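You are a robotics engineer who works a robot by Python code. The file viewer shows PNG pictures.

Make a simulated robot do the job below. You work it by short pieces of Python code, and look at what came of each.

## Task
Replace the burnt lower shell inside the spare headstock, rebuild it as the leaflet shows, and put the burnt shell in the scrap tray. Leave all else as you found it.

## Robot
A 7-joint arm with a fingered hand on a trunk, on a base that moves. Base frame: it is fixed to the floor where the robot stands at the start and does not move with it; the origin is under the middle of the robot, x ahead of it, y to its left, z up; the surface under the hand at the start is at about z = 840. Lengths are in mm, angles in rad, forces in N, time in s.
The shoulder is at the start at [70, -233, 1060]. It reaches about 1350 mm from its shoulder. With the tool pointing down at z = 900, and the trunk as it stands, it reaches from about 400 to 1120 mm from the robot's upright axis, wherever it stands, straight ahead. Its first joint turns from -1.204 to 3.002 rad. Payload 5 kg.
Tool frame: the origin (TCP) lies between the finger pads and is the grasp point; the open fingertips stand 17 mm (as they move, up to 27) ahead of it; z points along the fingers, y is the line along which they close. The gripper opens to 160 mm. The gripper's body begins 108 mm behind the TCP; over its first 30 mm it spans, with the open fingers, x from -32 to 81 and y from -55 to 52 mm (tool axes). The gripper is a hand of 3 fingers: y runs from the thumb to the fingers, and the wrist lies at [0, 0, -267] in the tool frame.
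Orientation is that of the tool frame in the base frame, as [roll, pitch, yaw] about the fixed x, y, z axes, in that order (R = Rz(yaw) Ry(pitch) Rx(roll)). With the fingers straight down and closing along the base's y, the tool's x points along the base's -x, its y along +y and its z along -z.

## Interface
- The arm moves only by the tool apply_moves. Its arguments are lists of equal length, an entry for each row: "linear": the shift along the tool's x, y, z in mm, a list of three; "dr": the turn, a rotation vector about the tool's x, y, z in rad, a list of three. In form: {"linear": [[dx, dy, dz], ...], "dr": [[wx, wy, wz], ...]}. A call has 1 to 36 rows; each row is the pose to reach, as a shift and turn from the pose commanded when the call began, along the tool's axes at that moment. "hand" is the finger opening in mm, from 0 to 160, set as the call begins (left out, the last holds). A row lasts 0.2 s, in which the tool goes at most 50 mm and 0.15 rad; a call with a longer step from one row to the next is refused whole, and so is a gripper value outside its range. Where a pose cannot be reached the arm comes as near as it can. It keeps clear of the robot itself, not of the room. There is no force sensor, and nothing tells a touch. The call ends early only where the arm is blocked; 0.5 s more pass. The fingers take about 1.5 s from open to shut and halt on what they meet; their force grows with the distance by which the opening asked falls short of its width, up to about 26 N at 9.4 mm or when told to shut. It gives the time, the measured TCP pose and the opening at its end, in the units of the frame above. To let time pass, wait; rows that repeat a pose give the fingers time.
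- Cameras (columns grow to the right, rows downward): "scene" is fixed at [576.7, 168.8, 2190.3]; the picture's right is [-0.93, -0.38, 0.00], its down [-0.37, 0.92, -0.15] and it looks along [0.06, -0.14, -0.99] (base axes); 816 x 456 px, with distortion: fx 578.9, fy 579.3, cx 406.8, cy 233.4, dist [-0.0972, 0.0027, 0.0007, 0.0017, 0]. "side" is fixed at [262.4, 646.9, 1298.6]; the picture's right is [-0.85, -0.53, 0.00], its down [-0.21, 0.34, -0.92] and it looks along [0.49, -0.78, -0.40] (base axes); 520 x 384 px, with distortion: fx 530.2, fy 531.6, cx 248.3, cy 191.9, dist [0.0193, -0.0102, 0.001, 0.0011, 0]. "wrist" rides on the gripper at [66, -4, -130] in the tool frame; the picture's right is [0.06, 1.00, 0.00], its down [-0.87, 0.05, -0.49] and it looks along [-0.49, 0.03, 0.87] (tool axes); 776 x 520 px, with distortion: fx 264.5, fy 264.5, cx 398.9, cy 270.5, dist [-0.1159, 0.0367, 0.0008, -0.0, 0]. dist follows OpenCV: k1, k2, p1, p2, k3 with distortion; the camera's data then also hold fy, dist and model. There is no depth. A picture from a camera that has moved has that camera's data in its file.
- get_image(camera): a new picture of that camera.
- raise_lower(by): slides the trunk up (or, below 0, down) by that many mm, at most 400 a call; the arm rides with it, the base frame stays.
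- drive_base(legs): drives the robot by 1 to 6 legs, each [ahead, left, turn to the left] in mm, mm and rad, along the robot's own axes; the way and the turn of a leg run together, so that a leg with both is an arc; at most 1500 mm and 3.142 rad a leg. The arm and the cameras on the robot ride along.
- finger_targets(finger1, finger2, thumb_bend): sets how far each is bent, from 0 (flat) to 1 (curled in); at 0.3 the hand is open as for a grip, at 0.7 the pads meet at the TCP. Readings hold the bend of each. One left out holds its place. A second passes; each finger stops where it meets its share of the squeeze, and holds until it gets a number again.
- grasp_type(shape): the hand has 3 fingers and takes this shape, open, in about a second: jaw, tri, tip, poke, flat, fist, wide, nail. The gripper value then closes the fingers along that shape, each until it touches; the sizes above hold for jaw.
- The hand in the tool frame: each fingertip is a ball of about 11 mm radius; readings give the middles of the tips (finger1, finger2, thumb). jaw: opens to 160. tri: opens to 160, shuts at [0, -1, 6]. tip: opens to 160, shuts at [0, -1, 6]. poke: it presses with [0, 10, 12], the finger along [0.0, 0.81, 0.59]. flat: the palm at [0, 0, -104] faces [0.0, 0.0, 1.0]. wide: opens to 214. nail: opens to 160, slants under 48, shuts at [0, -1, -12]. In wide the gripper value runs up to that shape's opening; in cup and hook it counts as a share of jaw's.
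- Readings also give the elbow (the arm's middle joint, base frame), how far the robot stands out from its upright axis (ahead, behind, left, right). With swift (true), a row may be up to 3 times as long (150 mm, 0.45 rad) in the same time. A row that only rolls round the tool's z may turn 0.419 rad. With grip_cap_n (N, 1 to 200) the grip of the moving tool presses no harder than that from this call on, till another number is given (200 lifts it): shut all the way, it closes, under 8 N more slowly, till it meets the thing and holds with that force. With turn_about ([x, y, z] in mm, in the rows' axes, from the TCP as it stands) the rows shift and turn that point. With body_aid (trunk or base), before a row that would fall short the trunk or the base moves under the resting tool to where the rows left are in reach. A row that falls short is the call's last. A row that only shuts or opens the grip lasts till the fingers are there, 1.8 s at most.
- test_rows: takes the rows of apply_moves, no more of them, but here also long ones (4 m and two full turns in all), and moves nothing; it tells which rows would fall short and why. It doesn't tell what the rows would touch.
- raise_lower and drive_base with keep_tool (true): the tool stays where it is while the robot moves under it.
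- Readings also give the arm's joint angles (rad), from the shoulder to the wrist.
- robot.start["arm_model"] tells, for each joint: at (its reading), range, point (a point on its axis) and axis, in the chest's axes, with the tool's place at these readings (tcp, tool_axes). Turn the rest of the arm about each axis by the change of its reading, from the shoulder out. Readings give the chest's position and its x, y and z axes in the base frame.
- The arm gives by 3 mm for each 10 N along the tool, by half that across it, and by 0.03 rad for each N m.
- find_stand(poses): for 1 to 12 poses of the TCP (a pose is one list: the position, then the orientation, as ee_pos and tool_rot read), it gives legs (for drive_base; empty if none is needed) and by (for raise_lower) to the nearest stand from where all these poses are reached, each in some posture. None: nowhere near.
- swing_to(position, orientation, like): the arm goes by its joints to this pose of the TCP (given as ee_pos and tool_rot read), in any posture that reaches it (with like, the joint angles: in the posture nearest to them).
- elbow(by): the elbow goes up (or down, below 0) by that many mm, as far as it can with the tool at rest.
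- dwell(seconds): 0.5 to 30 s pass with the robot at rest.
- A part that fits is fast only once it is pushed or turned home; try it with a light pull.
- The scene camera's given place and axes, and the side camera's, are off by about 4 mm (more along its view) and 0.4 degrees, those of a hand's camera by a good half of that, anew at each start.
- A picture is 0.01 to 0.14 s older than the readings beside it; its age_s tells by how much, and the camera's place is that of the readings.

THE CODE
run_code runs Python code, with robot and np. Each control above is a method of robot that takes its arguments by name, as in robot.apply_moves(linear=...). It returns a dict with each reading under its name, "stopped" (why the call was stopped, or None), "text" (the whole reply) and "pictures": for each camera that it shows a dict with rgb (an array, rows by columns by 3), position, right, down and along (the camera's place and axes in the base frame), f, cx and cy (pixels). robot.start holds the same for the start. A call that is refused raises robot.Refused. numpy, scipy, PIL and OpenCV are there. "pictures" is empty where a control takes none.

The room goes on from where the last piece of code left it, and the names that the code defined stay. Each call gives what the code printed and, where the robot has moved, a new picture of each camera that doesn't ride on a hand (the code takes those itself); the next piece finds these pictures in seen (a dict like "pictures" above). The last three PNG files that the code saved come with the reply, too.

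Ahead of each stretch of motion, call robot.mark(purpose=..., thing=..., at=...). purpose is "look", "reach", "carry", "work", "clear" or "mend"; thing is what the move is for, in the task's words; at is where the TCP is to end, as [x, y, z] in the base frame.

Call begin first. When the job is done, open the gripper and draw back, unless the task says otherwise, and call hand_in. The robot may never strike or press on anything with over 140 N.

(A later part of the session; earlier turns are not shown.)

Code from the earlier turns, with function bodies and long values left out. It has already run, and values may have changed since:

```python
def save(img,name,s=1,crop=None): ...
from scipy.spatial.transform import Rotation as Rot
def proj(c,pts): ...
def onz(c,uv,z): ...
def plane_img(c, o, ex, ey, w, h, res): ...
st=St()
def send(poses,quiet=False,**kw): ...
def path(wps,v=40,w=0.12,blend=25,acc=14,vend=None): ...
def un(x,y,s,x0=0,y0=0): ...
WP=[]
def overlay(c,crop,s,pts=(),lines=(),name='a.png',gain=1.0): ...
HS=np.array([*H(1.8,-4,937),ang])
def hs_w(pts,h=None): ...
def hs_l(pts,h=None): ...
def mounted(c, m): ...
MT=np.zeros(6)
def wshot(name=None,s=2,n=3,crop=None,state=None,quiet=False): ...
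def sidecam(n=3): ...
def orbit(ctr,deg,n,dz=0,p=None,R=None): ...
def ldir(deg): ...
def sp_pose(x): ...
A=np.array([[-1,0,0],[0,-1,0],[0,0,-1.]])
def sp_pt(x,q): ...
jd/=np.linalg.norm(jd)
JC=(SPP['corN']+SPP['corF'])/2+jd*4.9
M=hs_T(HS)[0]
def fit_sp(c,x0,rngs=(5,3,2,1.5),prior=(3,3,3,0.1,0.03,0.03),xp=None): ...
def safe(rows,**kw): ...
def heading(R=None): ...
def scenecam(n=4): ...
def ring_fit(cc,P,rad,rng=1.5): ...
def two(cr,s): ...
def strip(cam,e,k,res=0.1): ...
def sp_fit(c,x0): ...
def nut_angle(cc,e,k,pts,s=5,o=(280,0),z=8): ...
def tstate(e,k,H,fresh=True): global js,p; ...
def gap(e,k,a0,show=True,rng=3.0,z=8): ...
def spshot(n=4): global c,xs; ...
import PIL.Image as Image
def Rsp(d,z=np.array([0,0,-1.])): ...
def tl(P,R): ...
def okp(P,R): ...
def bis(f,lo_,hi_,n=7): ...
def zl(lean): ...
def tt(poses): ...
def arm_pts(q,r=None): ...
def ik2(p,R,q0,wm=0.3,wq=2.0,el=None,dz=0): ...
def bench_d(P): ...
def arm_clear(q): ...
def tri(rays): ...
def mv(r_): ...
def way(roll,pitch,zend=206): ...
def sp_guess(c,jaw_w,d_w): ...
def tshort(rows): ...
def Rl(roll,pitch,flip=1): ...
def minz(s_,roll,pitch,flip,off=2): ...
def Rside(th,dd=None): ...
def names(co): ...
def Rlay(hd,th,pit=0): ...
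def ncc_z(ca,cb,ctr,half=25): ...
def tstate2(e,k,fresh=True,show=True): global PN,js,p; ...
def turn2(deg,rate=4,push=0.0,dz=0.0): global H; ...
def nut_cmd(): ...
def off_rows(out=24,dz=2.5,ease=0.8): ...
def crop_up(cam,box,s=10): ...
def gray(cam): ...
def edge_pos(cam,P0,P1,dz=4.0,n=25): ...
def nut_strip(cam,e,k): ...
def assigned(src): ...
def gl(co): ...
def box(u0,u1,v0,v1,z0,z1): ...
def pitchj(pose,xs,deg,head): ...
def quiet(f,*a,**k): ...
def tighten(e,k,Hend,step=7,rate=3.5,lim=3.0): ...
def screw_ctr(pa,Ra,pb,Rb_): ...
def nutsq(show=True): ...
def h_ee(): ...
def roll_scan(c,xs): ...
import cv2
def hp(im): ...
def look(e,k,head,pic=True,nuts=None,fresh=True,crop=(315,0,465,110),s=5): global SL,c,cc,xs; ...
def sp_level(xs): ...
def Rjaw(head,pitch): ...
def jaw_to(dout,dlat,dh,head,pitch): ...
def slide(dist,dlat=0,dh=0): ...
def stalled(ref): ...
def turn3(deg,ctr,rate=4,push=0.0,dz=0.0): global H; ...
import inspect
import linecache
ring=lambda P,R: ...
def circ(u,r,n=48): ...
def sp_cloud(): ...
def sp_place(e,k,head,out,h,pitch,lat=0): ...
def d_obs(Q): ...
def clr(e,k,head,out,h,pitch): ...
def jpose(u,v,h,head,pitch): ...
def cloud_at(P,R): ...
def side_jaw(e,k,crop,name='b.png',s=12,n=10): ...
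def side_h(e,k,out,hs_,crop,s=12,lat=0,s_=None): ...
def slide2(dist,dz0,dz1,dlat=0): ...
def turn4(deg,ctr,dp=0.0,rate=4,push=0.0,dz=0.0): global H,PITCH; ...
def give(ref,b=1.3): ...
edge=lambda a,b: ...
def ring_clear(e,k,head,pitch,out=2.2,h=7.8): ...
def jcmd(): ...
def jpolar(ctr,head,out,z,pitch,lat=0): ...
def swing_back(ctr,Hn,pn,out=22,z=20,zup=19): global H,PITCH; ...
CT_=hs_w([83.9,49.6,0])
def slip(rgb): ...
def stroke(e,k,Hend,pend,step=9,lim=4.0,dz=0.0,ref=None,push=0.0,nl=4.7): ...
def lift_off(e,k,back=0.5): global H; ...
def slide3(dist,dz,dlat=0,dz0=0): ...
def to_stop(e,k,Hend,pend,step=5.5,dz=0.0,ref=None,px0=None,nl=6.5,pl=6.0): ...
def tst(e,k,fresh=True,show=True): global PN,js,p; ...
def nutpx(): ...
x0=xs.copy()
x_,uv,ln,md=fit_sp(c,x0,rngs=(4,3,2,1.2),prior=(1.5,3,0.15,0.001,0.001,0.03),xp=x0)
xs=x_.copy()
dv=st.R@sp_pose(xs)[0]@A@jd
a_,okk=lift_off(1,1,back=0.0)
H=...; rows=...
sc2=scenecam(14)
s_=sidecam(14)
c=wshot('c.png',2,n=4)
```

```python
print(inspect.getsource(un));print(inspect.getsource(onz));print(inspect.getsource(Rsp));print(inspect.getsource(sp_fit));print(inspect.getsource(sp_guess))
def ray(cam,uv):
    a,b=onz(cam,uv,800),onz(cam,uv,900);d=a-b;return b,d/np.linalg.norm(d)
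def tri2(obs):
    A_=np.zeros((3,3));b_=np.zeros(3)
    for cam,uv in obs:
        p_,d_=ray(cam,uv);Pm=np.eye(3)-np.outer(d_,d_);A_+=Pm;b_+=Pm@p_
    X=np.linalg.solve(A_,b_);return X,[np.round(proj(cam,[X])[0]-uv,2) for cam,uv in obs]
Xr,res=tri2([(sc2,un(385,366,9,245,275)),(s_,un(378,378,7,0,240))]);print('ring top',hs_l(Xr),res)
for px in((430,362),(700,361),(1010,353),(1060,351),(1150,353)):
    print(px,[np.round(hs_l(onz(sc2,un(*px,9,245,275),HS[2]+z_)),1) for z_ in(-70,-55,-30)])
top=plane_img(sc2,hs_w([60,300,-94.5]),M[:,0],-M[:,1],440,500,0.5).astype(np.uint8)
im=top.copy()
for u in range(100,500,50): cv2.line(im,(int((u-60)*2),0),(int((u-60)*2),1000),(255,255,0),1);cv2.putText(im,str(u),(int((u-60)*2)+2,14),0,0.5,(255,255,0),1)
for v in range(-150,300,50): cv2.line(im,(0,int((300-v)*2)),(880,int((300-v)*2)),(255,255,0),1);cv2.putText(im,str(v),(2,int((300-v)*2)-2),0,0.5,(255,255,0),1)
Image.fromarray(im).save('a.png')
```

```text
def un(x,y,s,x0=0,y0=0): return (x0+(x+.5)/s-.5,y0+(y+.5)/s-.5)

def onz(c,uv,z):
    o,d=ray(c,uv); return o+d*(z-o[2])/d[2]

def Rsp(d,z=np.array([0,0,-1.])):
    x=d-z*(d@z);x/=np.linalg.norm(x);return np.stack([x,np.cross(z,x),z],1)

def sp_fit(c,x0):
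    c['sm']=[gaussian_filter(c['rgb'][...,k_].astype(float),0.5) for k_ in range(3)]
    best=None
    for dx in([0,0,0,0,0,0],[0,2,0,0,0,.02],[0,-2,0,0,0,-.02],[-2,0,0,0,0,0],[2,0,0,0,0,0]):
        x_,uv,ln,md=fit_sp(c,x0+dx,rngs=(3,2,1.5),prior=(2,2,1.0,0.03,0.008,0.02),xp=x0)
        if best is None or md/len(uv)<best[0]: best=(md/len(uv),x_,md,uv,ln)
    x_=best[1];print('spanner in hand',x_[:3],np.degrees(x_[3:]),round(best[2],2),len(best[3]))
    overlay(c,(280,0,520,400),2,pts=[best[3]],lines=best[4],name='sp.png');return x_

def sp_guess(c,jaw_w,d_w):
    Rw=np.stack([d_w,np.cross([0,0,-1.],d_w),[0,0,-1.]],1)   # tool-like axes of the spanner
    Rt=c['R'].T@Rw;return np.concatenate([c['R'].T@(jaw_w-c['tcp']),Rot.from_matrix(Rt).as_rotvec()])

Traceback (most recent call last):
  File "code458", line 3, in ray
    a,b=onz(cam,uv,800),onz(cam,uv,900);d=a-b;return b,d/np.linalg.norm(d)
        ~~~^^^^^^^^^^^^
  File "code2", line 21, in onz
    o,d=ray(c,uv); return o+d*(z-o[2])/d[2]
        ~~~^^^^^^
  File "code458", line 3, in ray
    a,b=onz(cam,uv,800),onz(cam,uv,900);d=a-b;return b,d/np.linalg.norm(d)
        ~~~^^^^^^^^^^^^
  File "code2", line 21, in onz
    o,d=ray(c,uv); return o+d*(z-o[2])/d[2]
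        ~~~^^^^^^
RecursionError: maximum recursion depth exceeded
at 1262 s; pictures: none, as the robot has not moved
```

```python
import ast
def restore(name):
    for k_ in sorted([k for k in linecache.cache if k.startswith('code')],key=lambda s:int(s[4:])):
        if int(k_[4:])>=458: continue
        src=''.join(linecache.cache[k_][2])
        try: t_=ast.parse(src)
        except Exception: continue
        for n_ in t_.body:
            if isinstance(n_,ast.FunctionDef) and n_.name==name: last=(k_,ast.get_source_segment(src,n_))
    print(last[0]);print(last[1]);exec(last[1],globals())
restore('ray')
def tri2(obs):
    A_=np.zeros((3,3));b_=np.zeros(3)
    for cam,uv in obs:
        p_,d_=ray(cam,uv);d_=d_/np.linalg.norm(d_);Pm=np.eye(3)-np.outer(d_,d_);A_+=Pm;b_+=Pm@p_
    X=np.linalg.solve(A_,b_);return X,[np.round(proj(cam,[X])[0]-uv,2) for cam,uv in obs]
Xr,res=tri2([(sc2,un(385,366,9,245,275)),(s_,un(378,378,7,0,240))]);print('ring top',hs_l(Xr),res)
for px in((430,362),(700,361),(1010,353),(1060,351),(1150,353)):
    print(px,[np.round(hs_l(onz(sc2,un(*px,9,245,275),HS[2]+z_)),1) for z_ in(-70,-55,-30)])
top=plane_img(sc2,hs_w([60,300,-94.5]),M[:,0],-M[:,1],440,500,0.5).astype(np.uint8)
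im=top.copy()
for u in range(100,500,50): cv2.line(im,(int((u-60)*2),0),(int((u-60)*2),1000),(255,255,0),1);cv2.putText(im,str(u),(int((u-60)*2)+2,14),0,0.5,(255,255,0),1)
for v in range(-150,300,50): cv2.line(im,(0,int((300-v)*2)),(880,int((300-v)*2)),(255,255,0),1);cv2.putText(im,str(v),(2,int((300-v)*2)-2),0,0.5,(255,255,0),1)
Image.fromarray(im).save('a.png')
```

```text
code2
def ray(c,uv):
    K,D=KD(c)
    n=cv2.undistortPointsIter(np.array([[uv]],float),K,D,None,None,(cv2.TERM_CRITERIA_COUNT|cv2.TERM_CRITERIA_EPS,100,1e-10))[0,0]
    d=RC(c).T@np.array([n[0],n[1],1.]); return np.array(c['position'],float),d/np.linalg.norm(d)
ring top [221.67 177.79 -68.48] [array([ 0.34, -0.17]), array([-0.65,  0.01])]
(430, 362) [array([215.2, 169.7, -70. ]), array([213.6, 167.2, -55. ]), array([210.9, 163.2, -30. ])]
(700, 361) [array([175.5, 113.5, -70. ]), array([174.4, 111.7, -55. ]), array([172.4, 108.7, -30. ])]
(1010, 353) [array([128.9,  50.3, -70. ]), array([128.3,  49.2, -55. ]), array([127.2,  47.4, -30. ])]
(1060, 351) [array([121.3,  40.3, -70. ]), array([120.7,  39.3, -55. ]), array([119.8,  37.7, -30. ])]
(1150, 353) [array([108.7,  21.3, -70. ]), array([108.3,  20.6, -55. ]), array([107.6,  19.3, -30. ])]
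at 1262 s; pictures: a.png
```

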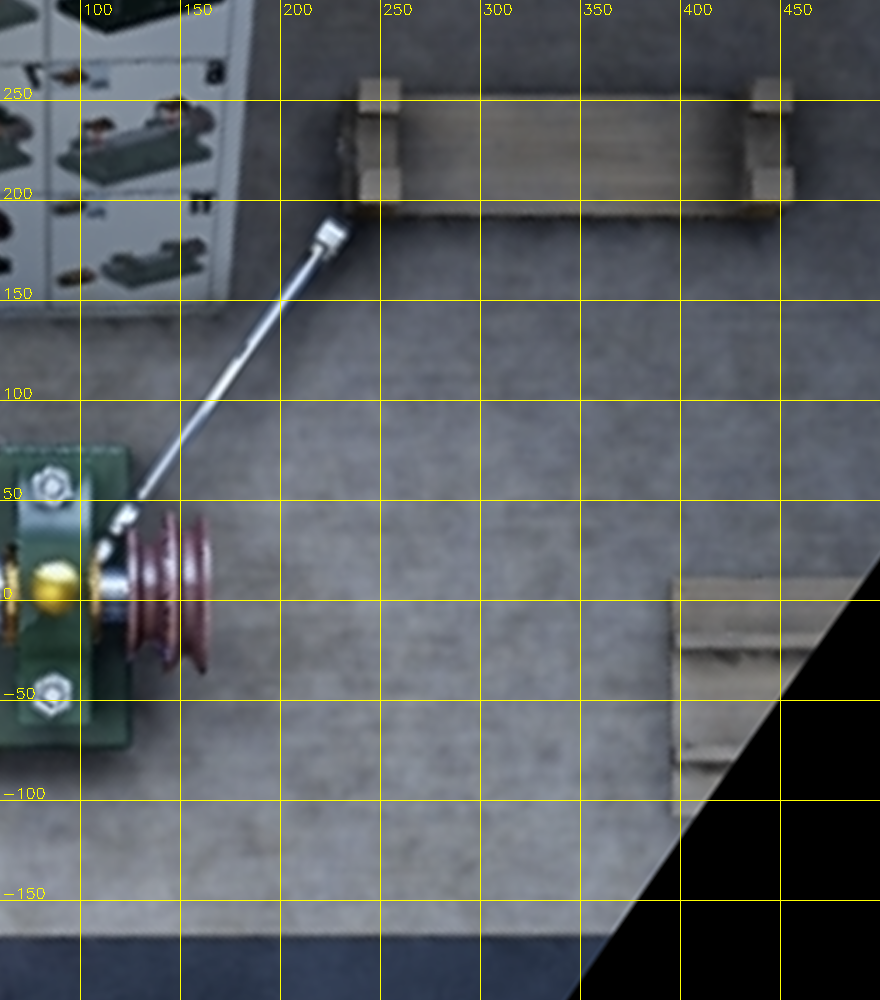

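```python
RC_=np.array([221.7,177.8,-81.3]);dh=np.array([127.6,48.2])-RC_[:2];dh/=np.linalg.norm(dh);nn=np.array([-dh[1],dh[0],0])
def onplane(cam,uv):
    o,d=ray(cam,uv);n_=M@nn;t_=((hs_w(RC_)-o)@n_)/(d@n_);q=hs_l(o+d*t_);return np.round([(q-RC_)[:2]@dh,q[2]],1)
print([onplane(s_,un(*px,7,0,240)).tolist() for px in((372,452),(500,402),(700,385),(900,365),(1030,352),(500,470),(750,455),(1030,437),(750,420),(1030,400))])
sl=np.radians(10.0);dsp=M@np.array([dh[0]*np.cos(sl),dh[1]*np.cos(sl),np.sin(sl)])
zt=np.array([0,0,-1.]);zt-=dsp*(zt@dsp);zt/=np.linalg.norm(zt);RG=Rsp(dsp,zt)
CG=hs_w(RC_)+dsp*96;PG=CG-zt*(6+2.5)-np.array([-2,1,1.5]);print(hs_l(CG),hs_l(PG),heading(RG))
hov=PG-zt*125
rows=path([(st.p+[0,0,12]+(hov-st.p)*[.3,.3,0],st.R,25),(hov,RG,28)],v=28,w=0.11,blend=15)
print([np.round(hs_l(x[0])).astype(int).tolist() for x in rows],tshort(rows),tshort([(PG,RG)]))
robot.mark(purpose='mend',thing='spanner',at=list(PG))
r=safe(rows)
st.last=robot.grasp_type(shape='jaw')
c=wshot('w.png',2,n=4)
```

```text
[[-3.1, -86.6], [26.5, -71.6], [69.5, -63.3], [111.6, -54.5], [138.4, -48.9], [24.1, -88.2], [78.1, -79.0], [136.8, -68.7], [79.0, -70.6], [137.5, -60.0]]
[166.15 101.3  -64.63] [166.47 104.66 -57.76] 35.98266038225784
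[[31, 99, 62], [53, 102, 68], [74, 106, 71], [94, 109, 70], [114, 112, 69], [134, 115, 68], [154, 118, 67], [171, 121, 66], [179, 122, 65]] ok ok
t 1265.8 pos [ 760.9  237.4 1003.5] H [ 181.95  116.58 1003.5 ] err [-1.23  1.32  3.11] rot err [-2.5 -0.6  1.4] open 0.0 stop None
   tips [[15.4, 3.5, -14.3], [-15.1, 3.5, -13.0], [-0.1, -7.7, -13.9]] q [1.871, 0.101, -2.166, 1.236, -1.278, 0.567, 0.658]
pic 416 tcp local [179.94 120.89  68.52] off cmd [ 0.72 -1.33  3.18] rot [-0.8 -4.5  0.9]
at 1267 s; pictures: scene, side, w.png
```

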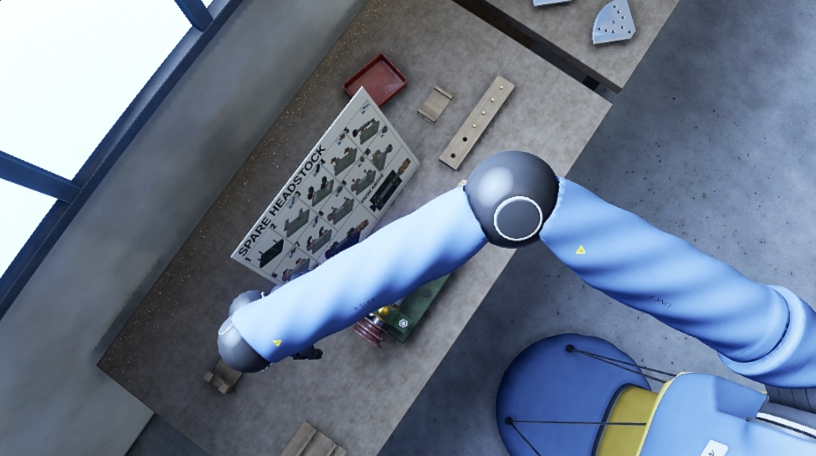

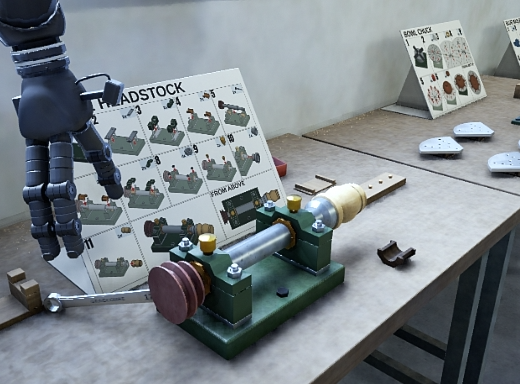

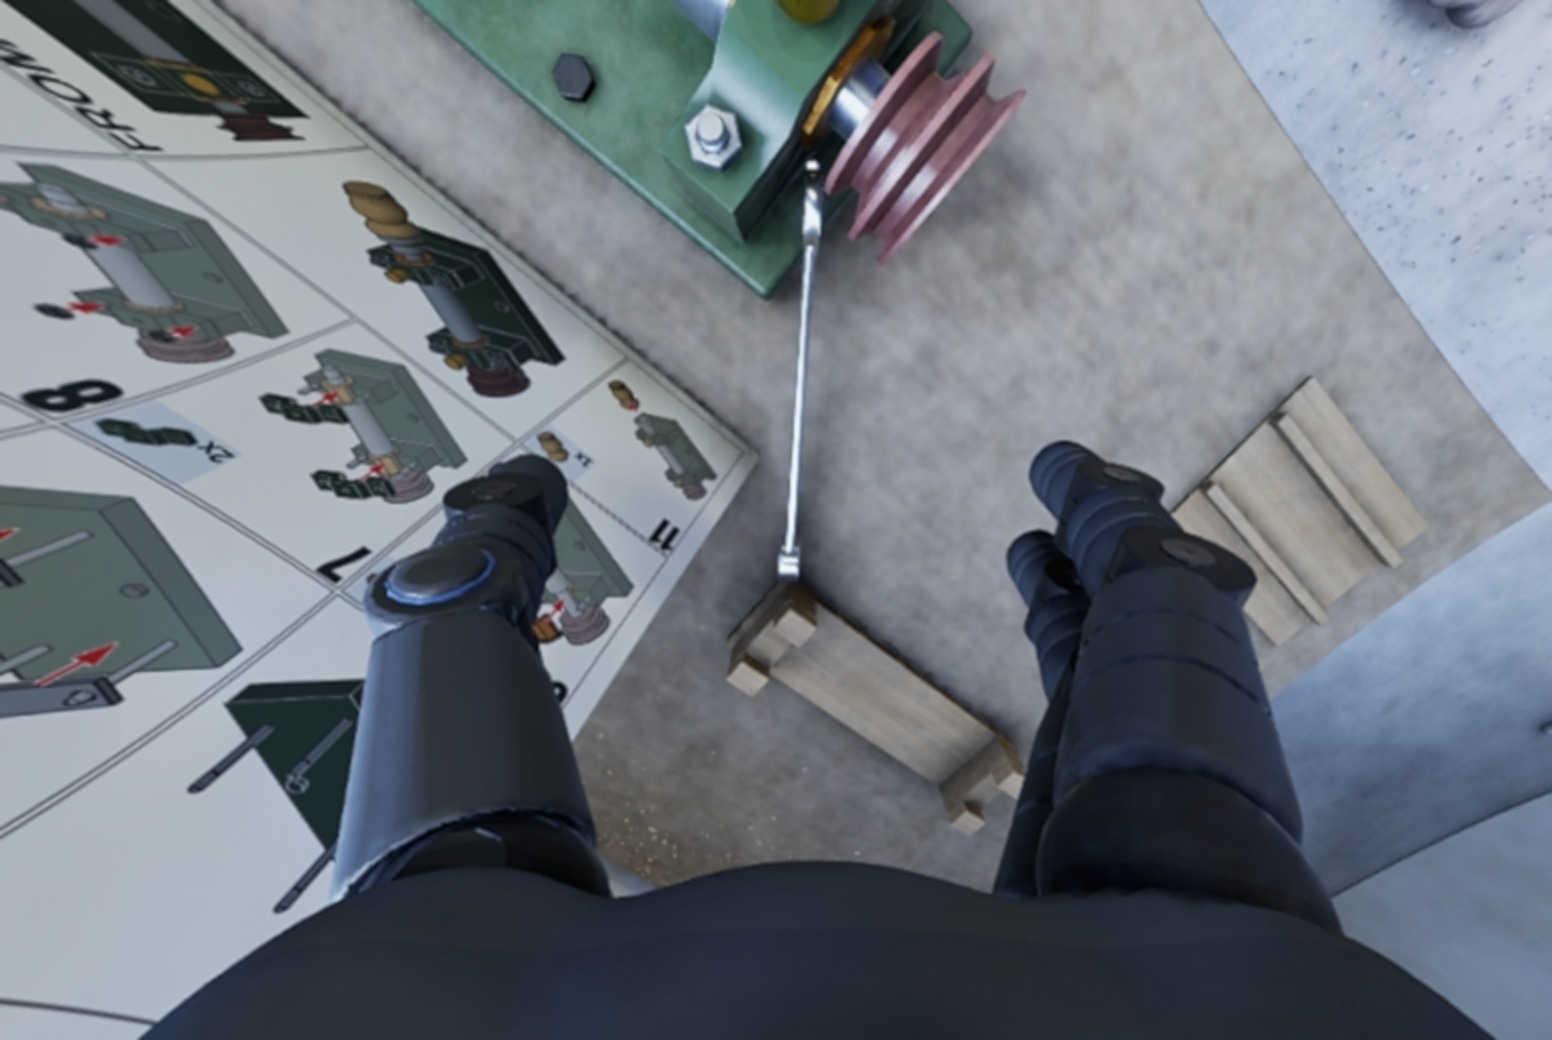

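```python
for px,z_ in(((809,252),-45),((800,400),-58),((792,538),-70)):
    X=onz(c,un(*px,2),HS[2]+z_);print(hs_l(X),np.round(c['R'].T@(X-c['tcp']),1))
rows=path([(PG-zt*90,RG,10),(PG-zt*22,RG,22)],v=20,acc=7,blend=5)
robot.mark(purpose='mend',thing='spanner',at=list(PG))
r=safe(rows,hand=36,grip_cap_n=15)
c=wshot('w.png',2,n=4)
s_=sidecam(8);save(s_['rgb'],'b.png',7,(0,220,230,350))
```

```text
[128.29  48.41 -45.  ] [ 68.4   1.2 127. ]
[167.31 101.55 -58.  ] [  1.2   1.5 128.6]
[212.91 163.49 -70.  ] [-76.6   1.9 127.4]
t 1269.0 pos [744.5 229.7 901.1] H [170.85 102.26 901.1 ] err [-1.24  0.78  2.15] rot err [-1.7 -2.4  1.4] open 40.7 stop None
   tips [[14.3, 27.3, 5.9], [-14.5, 28.3, 5.5], [0.1, -34.7, 5.0]] q [1.758, 0.117, -2.183, 1.255, -1.197, 0.461, 0.7]
pic 417 tcp local [169.99 107.68 -33.27] off cmd [ 1.28 -0.07  2.82] rot [-1.7 -2.5 -0.5]
at 1269 s; pictures: scene, side, w.png, b.png
```

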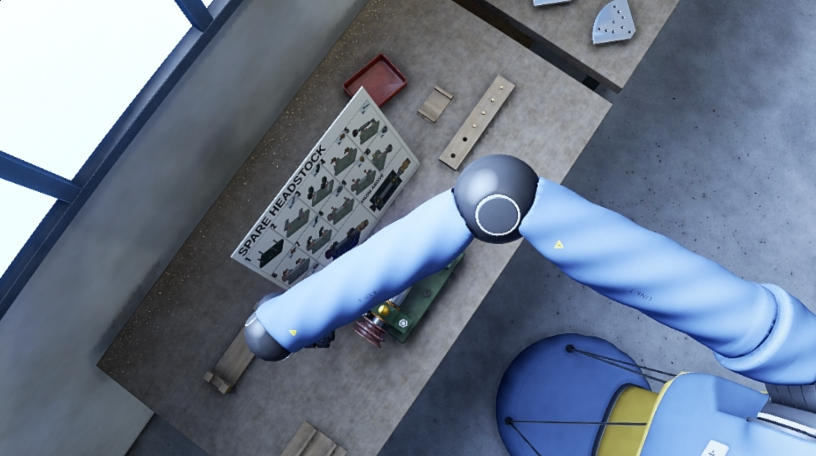

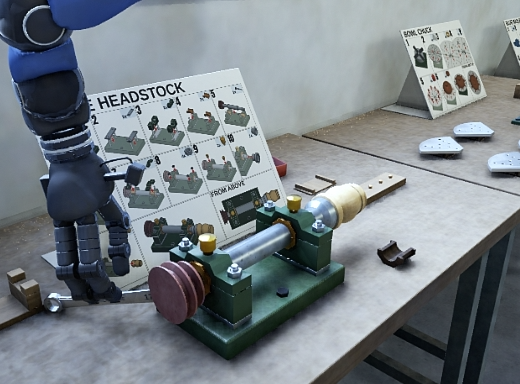

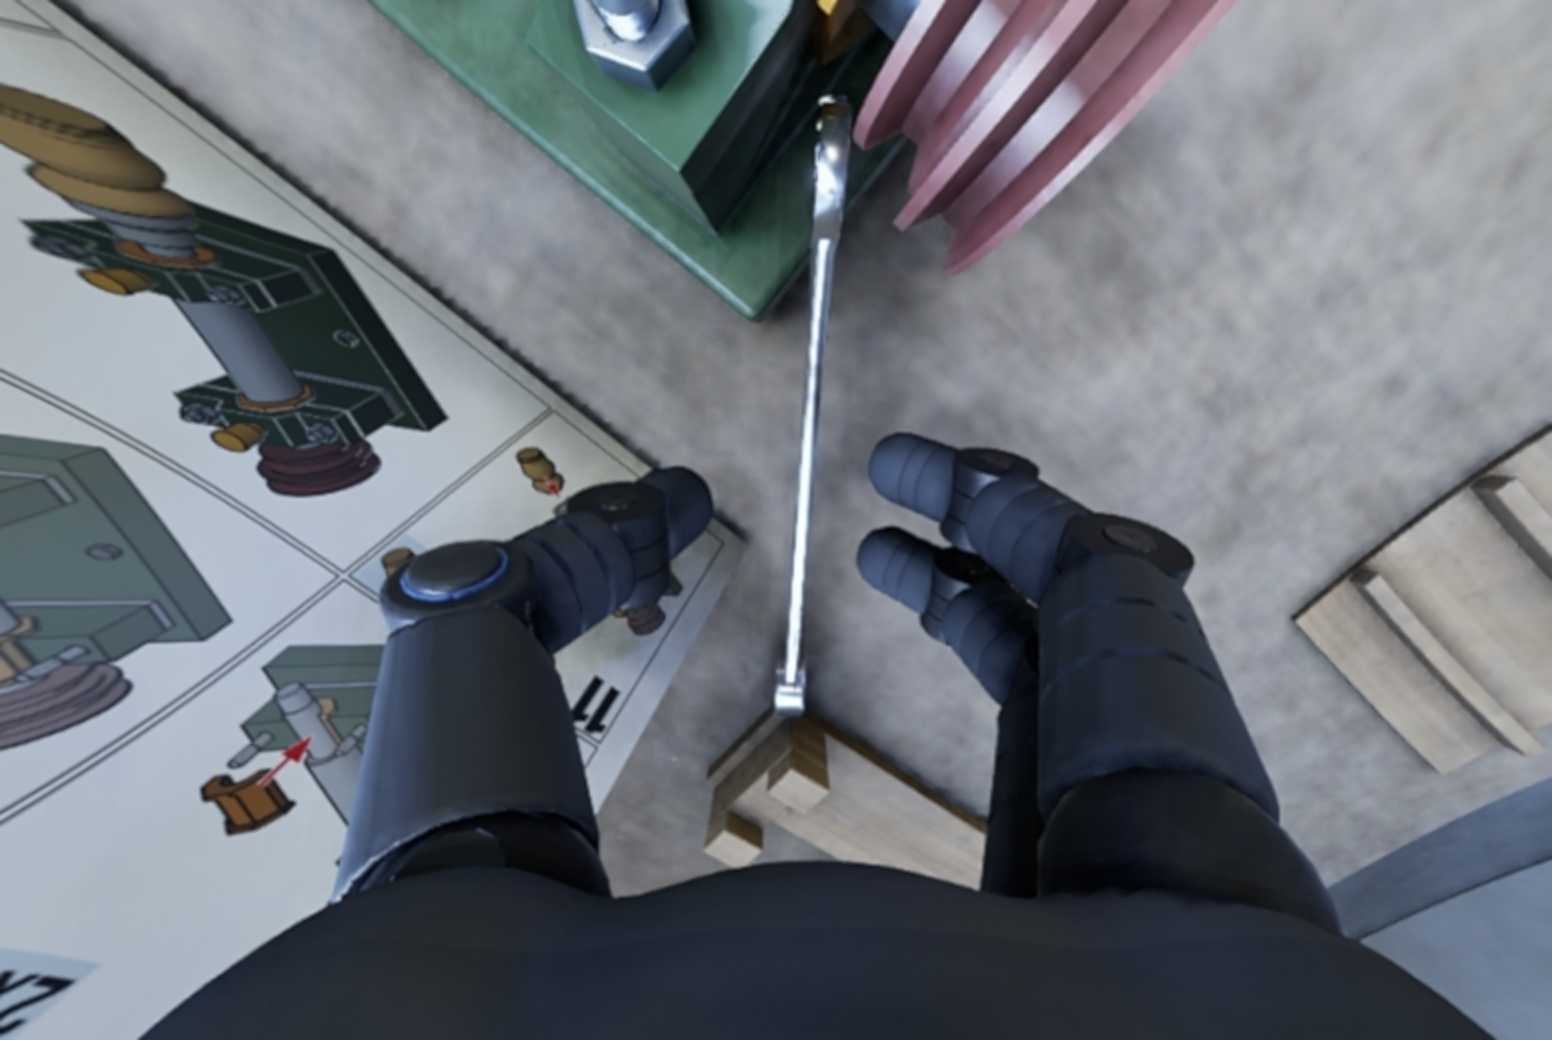

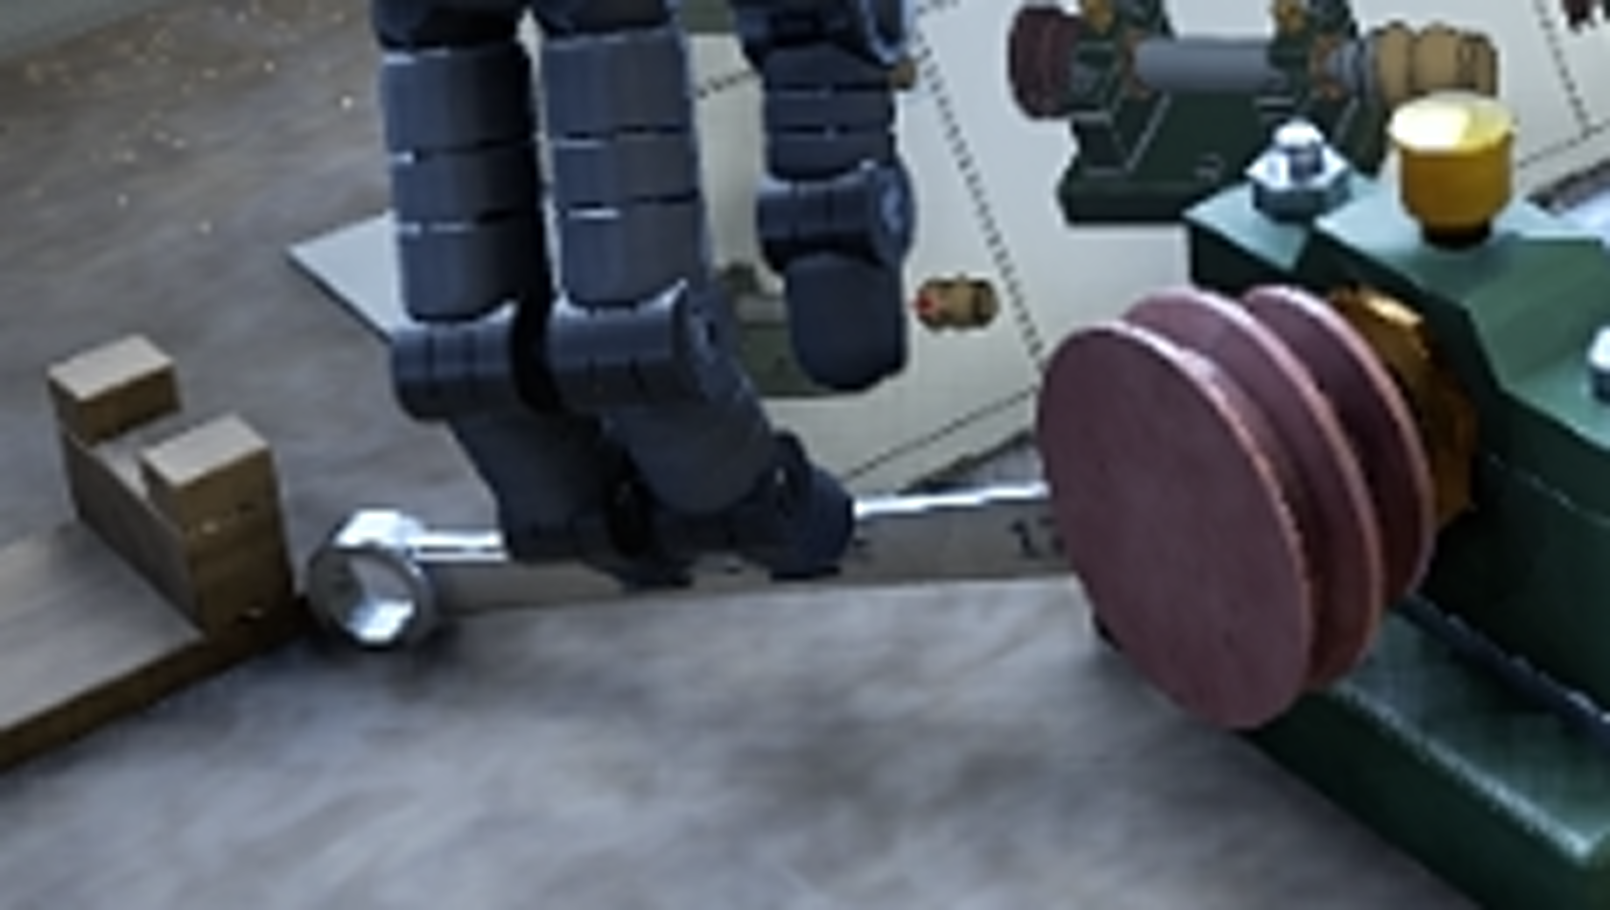

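```python
c1=mounted(WP[-2],MT)
for a_,b_ in(((809,247),(826,240)),((789,566),(790,698))):
    X,res=tri2([(c1,un(*a_,2)),(c,un(*b_,2))]);print(hs_l(X),np.round(c['R'].T@(X-c['tcp']),1),res)
X=onz(c,un(806,470,2),HS[2]-58);print(np.round(c['R'].T@(X-c['tcp']),1))
yy=(c['R'].T@(X-c['tcp']))[1]
P=st.p+RG@np.array([2,yy+1.5,24.5])
r=safe(path([(P-zt*12,RG,9),(P,RG,5)],v=9,acc=5,blend=3),hand=22,quiet=True)
r=send([(st.p,st.R)]*3,hand=0,grip_cap_n=15)
c=wshot('w.png',2,n=4)
s_=sidecam(8);save(s_['rgb'],'b.png',7,(0,220,230,350))
```

```text
[132.89  57.04  19.95] [ 71.   -0.4 -41.6] [array([0.16, 0.38]), array([-0.33, -0.82])]
[223.84 178.6  -73.82] [-94.7   2.   24.6] [array([ 0.54, -0.  ]), array([-0.76,  0.01])]
[ 5.6  2.3 26.1]
t 1272.3 pos [735.1 230.4 877.7] H [169.48  92.93 877.7 ] err [-3.4   0.46  2.53] rot err [-1.7 -2.4  1.4] open 2.6 stop None
   tips [[15.2, 10.0, 6.3], [-14.7, 10.9, 5.8], [-0.1, -12.7, 3.8]] q [1.73, 0.122, -2.182, 1.267, -1.182, 0.429, 0.714]
pic 418 tcp local [168.46  99.16 -56.48] off cmd [ 0.3  -1.3   3.39] rot [-1.8 -2.3  0.7]
at 1272 s; pictures: scene, side, w.png, b.png
```

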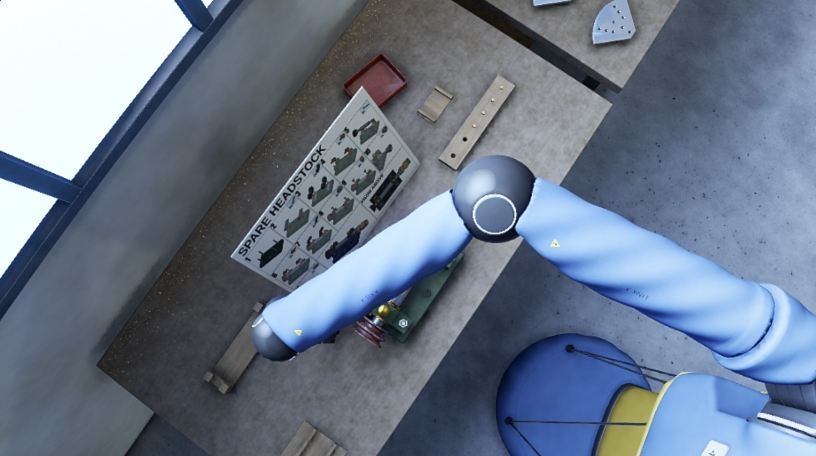

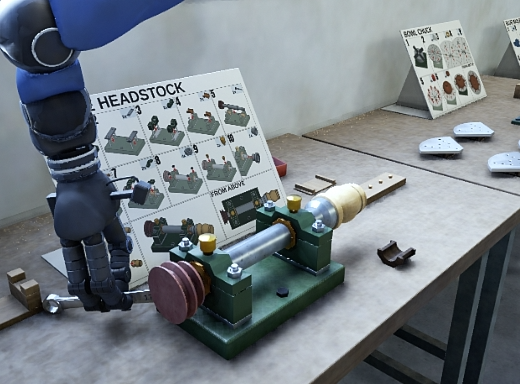

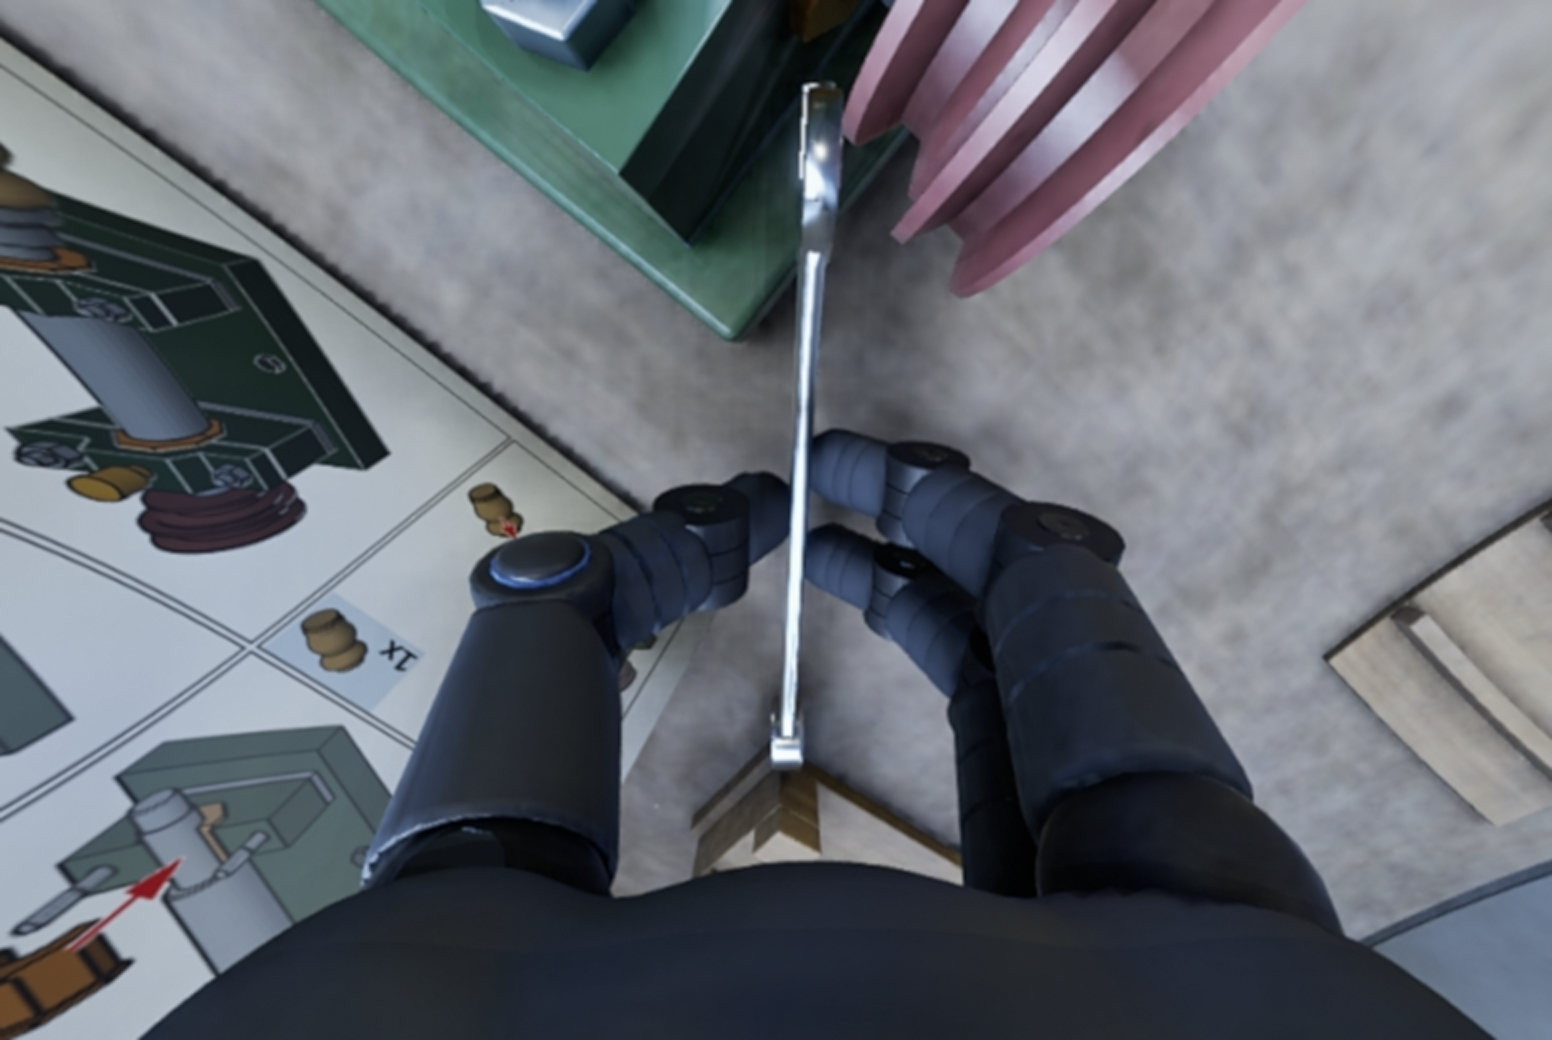

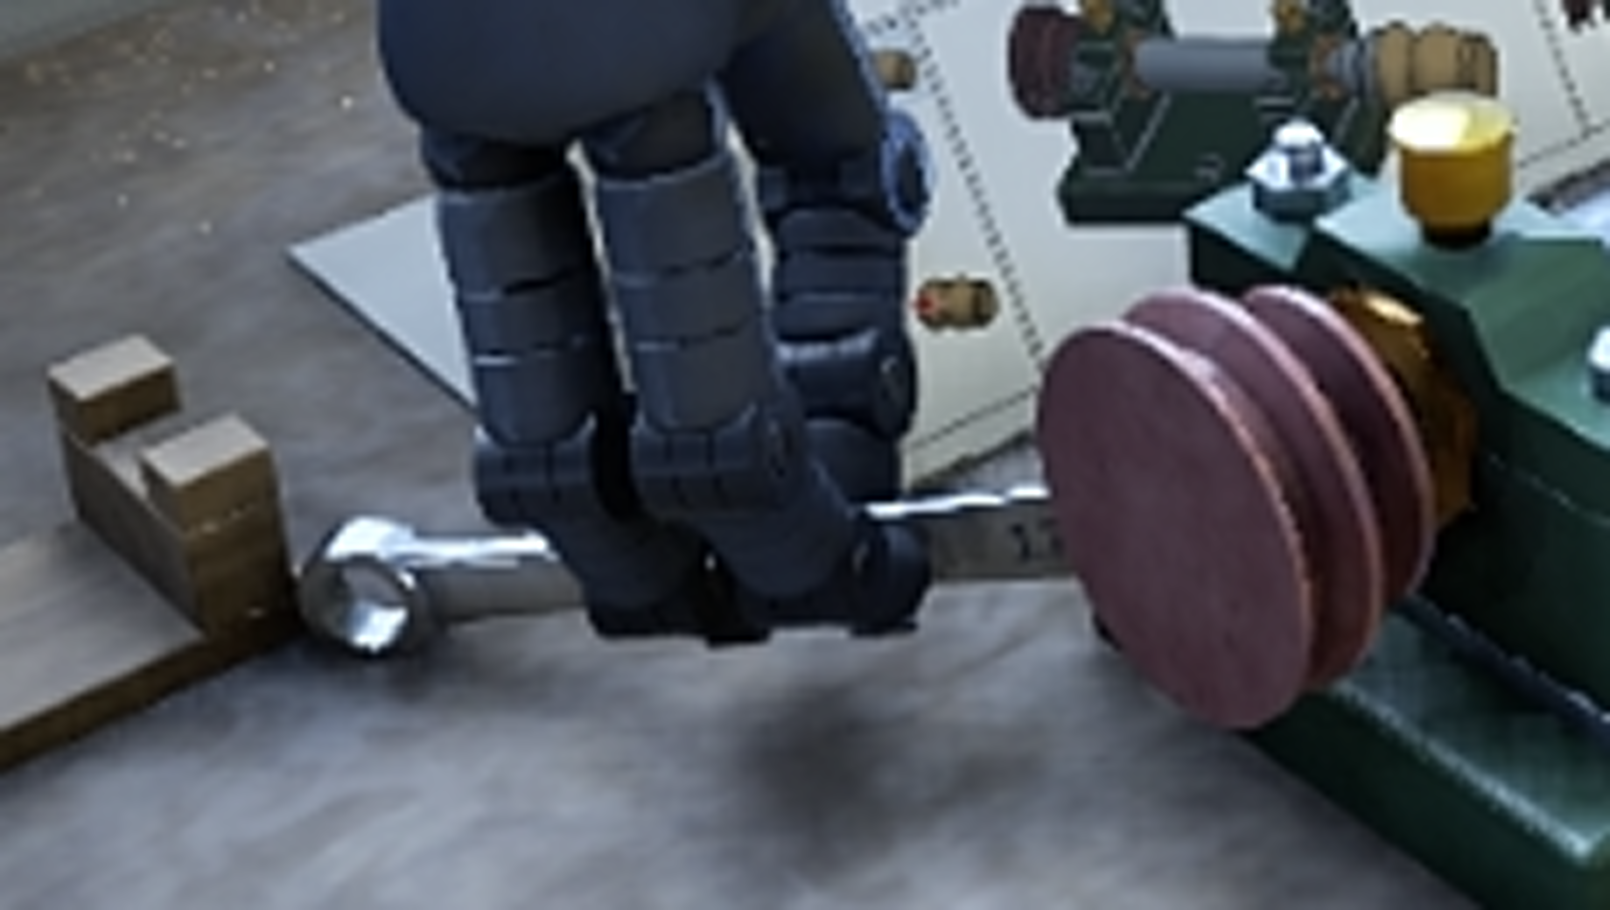

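```python
p0,R0=st.p.copy(),st.R.copy();HCt=np.array([87,0,10.]);HC=p0+R0@HCt;dH=M@np.array([dh[0],dh[1],0])
def piv(deg,up,back,lat=0):
    R=Rot.from_rotvec(R0[:,1]*np.radians(deg)).as_matrix()@R0
    return HC+[0,0,up]-dH*back+R0[:,1]*lat-R@HCt,R
sg=1 if piv(5,0,0)[0][2]>p0[2] else -1
rows=[piv(sg*a_,u_,b_,l_) for a_,u_,b_,l_ in((0.3,1,0,-0.5),(2,3,0.5,-1),(5.5,4,1,-1.2),(10,5,2,-1.2),(14,7,5,-1.2),(15,12,13,-1),(15,22,24,0),(14,36,34,2))]
ringc=lambda P,R:hs_l(P+R@np.array([-97,0,13]))
print([np.round(ringc(*x)).astype(int).tolist() for x in rows])
dL=ldir(146);RL0=Rsp(dL);TL_=np.radians(31)
RLy=Rot.from_rotvec(dL*TL_).as_matrix()@RL0
if (RLy@np.array([0,-1.,0]))[2]>0: RLy=Rot.from_rotvec(-dL*TL_).as_matrix()@RL0
PLy=hs_w([272,15,-94.5+16.2])-RLy@np.array([0,-0.5,11.5])-np.array([-2,1,2.8])
print('wrist',hs_l(PLy+RLy@np.array([0,0,-267.])),'tcp',hs_l(PLy))
stp,stR=st.p,st.R;st.p,st.R=rows[-1]
rows+=path([(hs_w([225,85,25]),Rot.from_rotvec(0.3*Rot.from_matrix(RLy@st.R.T).as_rotvec()).as_matrix()@st.R,22),(PLy+[0,0,55],RLy,20),(PLy+[0,0,16],RLy,14)],v=22,acc=6,blend=18,w=0.09)
st.p,st.R=stp,stR
print([(np.round(hs_l(P+R@HCt)).astype(int).tolist(),np.round(ringc(P,R)).astype(int).tolist()) for P,R in rows[8:]])
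print(tshort(rows),tshort([(PLy,RLy)]),proj(s_,[PLy+RLy@HCt,PLy]))
```

```text
[[223, 176, -88], [223, 178, -80], [224, 179, -68], [225, 181, -53], [227, 183, -38], [231, 189, -30], [239, 198, -20], [246, 205, -9]]
wrist [191.48 135.73 157.88] tcp [268.38  21.72 -70.99]
[([141, 53, -16], [250, 201, -7]), ([146, 47, -11], [258, 193, -3]), ([154, 37, -3], [269, 181, 3]), ([163, 25, 7], [284, 165, 10]), ([171, 15, 9], [297, 149, 10]), ([177, 5, 3], [309, 133, 2]), ([182, -4, -4], [320, 118, -6]), ([188, -14, -10], [331, 102, -13]), ([194, -23, -18], [342, 86, -21]), ([197, -29, -26], [350, 75, -29]), ([199, -31, -37], [352, 71, -39]), ([199, -31, -50], [353, 70, -52]), ([199, -31, -59], [353, 70, -62]), ([199, -31, -64], [353, 70, -66])]
ok ok [[156.04 364.74]
 [ 79.41 366.65]]
at 1272 s; pictures: scene, side
```

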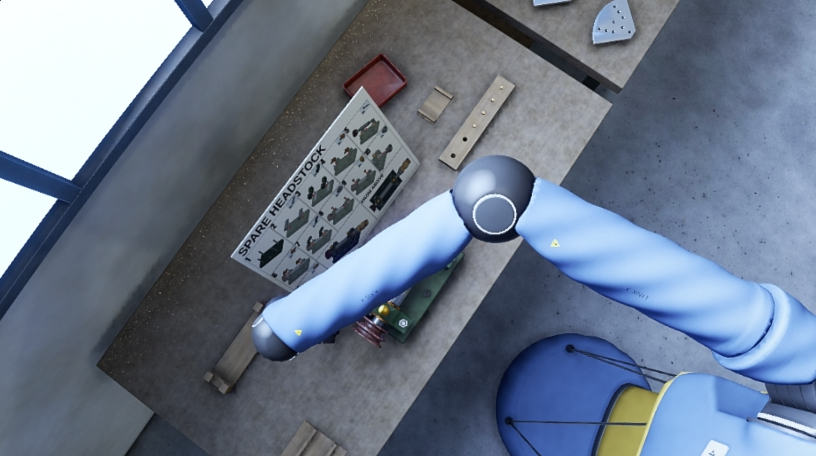

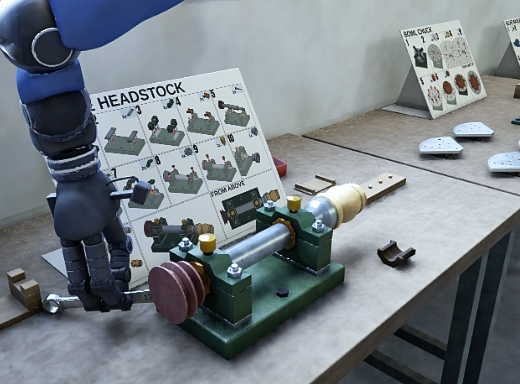

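```python
rows=[piv(sg*a_,u_,b_,l_) for a_,u_,b_,l_ in((0.3,1,0,-0.5),(2,3,0.5,-1),(5.5,4,1,-1.2),(10,5,2,-1.2),(14,7,5,-1.2),(15,12,13,-1),(15,20,25,0),(14,30,39,2))]
PLy=hs_w([285,40,-94.5+16.2])-RLy@np.array([0,-0.5,10.5])-np.array([-2,1,2.8])
stp,stR=st.p,st.R;st.p,st.R=rows[-1]
def mixR(a): return Rot.from_rotvec(a*Rot.from_matrix(RLy@st.R.T).as_rotvec()).as_matrix()@st.R
wp_=lambda hl,R:(hs_w(hl)-R@HCt,R)
rows+=path([(*wp_([168,76,-8],mixR(0.15)),18),(*wp_([205,45,-14],mixR(0.6)),20),(PLy+[0,0,40],RLy,18),(PLy+[0,0,14],RLy,12)],v=20,acc=7,blend=14,w=0.09)
st.p,st.R=stp,stR
def dpul(P,R):
    t=np.linspace(0,2*np.pi,24);Q=np.array([hs_l(P+R@(HCt+[19*np.cos(a),0,19*np.sin(a)])) for a in t]);return round(float(d_obs(Q)['pul']),0)
print([(np.round(hs_l(P+R@HCt)).astype(int).tolist(),dpul(P,R),np.round(ringc(P,R)).astype(int).tolist()) for P,R in rows])
if min(dpul(*x) for x in rows[7:])>8:
    robot.mark(purpose='mend',thing='spanner',at=list(PLy))
    r=safe(rows)
    c=wshot('w.png',2,n=4)
    s_=sidecam(8);save(s_['rgb'],'b.png',7,(0,270,230,384))
```

```text
[([116, 30, -54], 3.0, [223, 176, -88]), ([116, 31, -52], 3.0, [223, 178, -80]), ([116, 31, -51], 4.0, [224, 179, -68]), ([117, 32, -50], 4.0, [225, 181, -53]), ([119, 34, -48], 3.0, [227, 183, -38]), ([124, 41, -43], 3.0, [231, 189, -30]), ([131, 50, -35], 6.0, [239, 198, -22]), ([141, 60, -25], 8.0, [249, 209, -15]), ([146, 63, -22], 11.0, [255, 211, -13]), ([156, 69, -16], 16.0, [268, 214, -8]), ([168, 73, -10], 21.0, [284, 215, -4]), ([180, 66, -10], 14.0, [302, 203, -7]), ([191, 57, -11], 20.0, [320, 188, -11]), ([201, 47, -14], 30.0, [336, 172, -15]), ([206, 35, -19], 34.0, [346, 155, -21]), ([208, 22, -26], 36.0, [353, 135, -29]), ([210, 8, -33], 37.0, [359, 116, -36]), ([212, -3, -41], 38.0, [364, 101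, -43]), ([212, -6, -50], 39.0, [366, 95, -52]), ([212, -7, -61], 39.0, [366, 95, -63]), ([212, -7, -66], 39.0, [366, 95, -69])]
at 1272 s; pictures: none, as the robot has not moved
```

```python
robot.mark(purpose='mend',thing='spanner',at=list(PLy))
r=safe(rows)
c=wshot('w.png',2,n=4)
s_=sidecam(8);save(s_['rgb'],'b.png',7,(0,270,230,384))
```

```text
t 1277.1 pos [708.1 353.9 879.2] H [284.11  39.62 879.2 ] err [-1.87  1.46  2.  ] rot err [-5.4 -3.7  0.6] open 0.0 stop None
   tips [[15.5, 2.2, 4.2], [-15.5, 3.1, 4.5], [-0.5, -2.9, 2.6]] q [1.625, 0.169, -2.059, 1.199, -0.939, 0.717, 0.389]
pic 419 tcp local [282.38  45.26 -56.56] off cmd [ 0.71 -1.03  1.28] rot [-6.7 -6.6  0.7]
at 1278 s; pictures: scene, side, w.png, b.png
```

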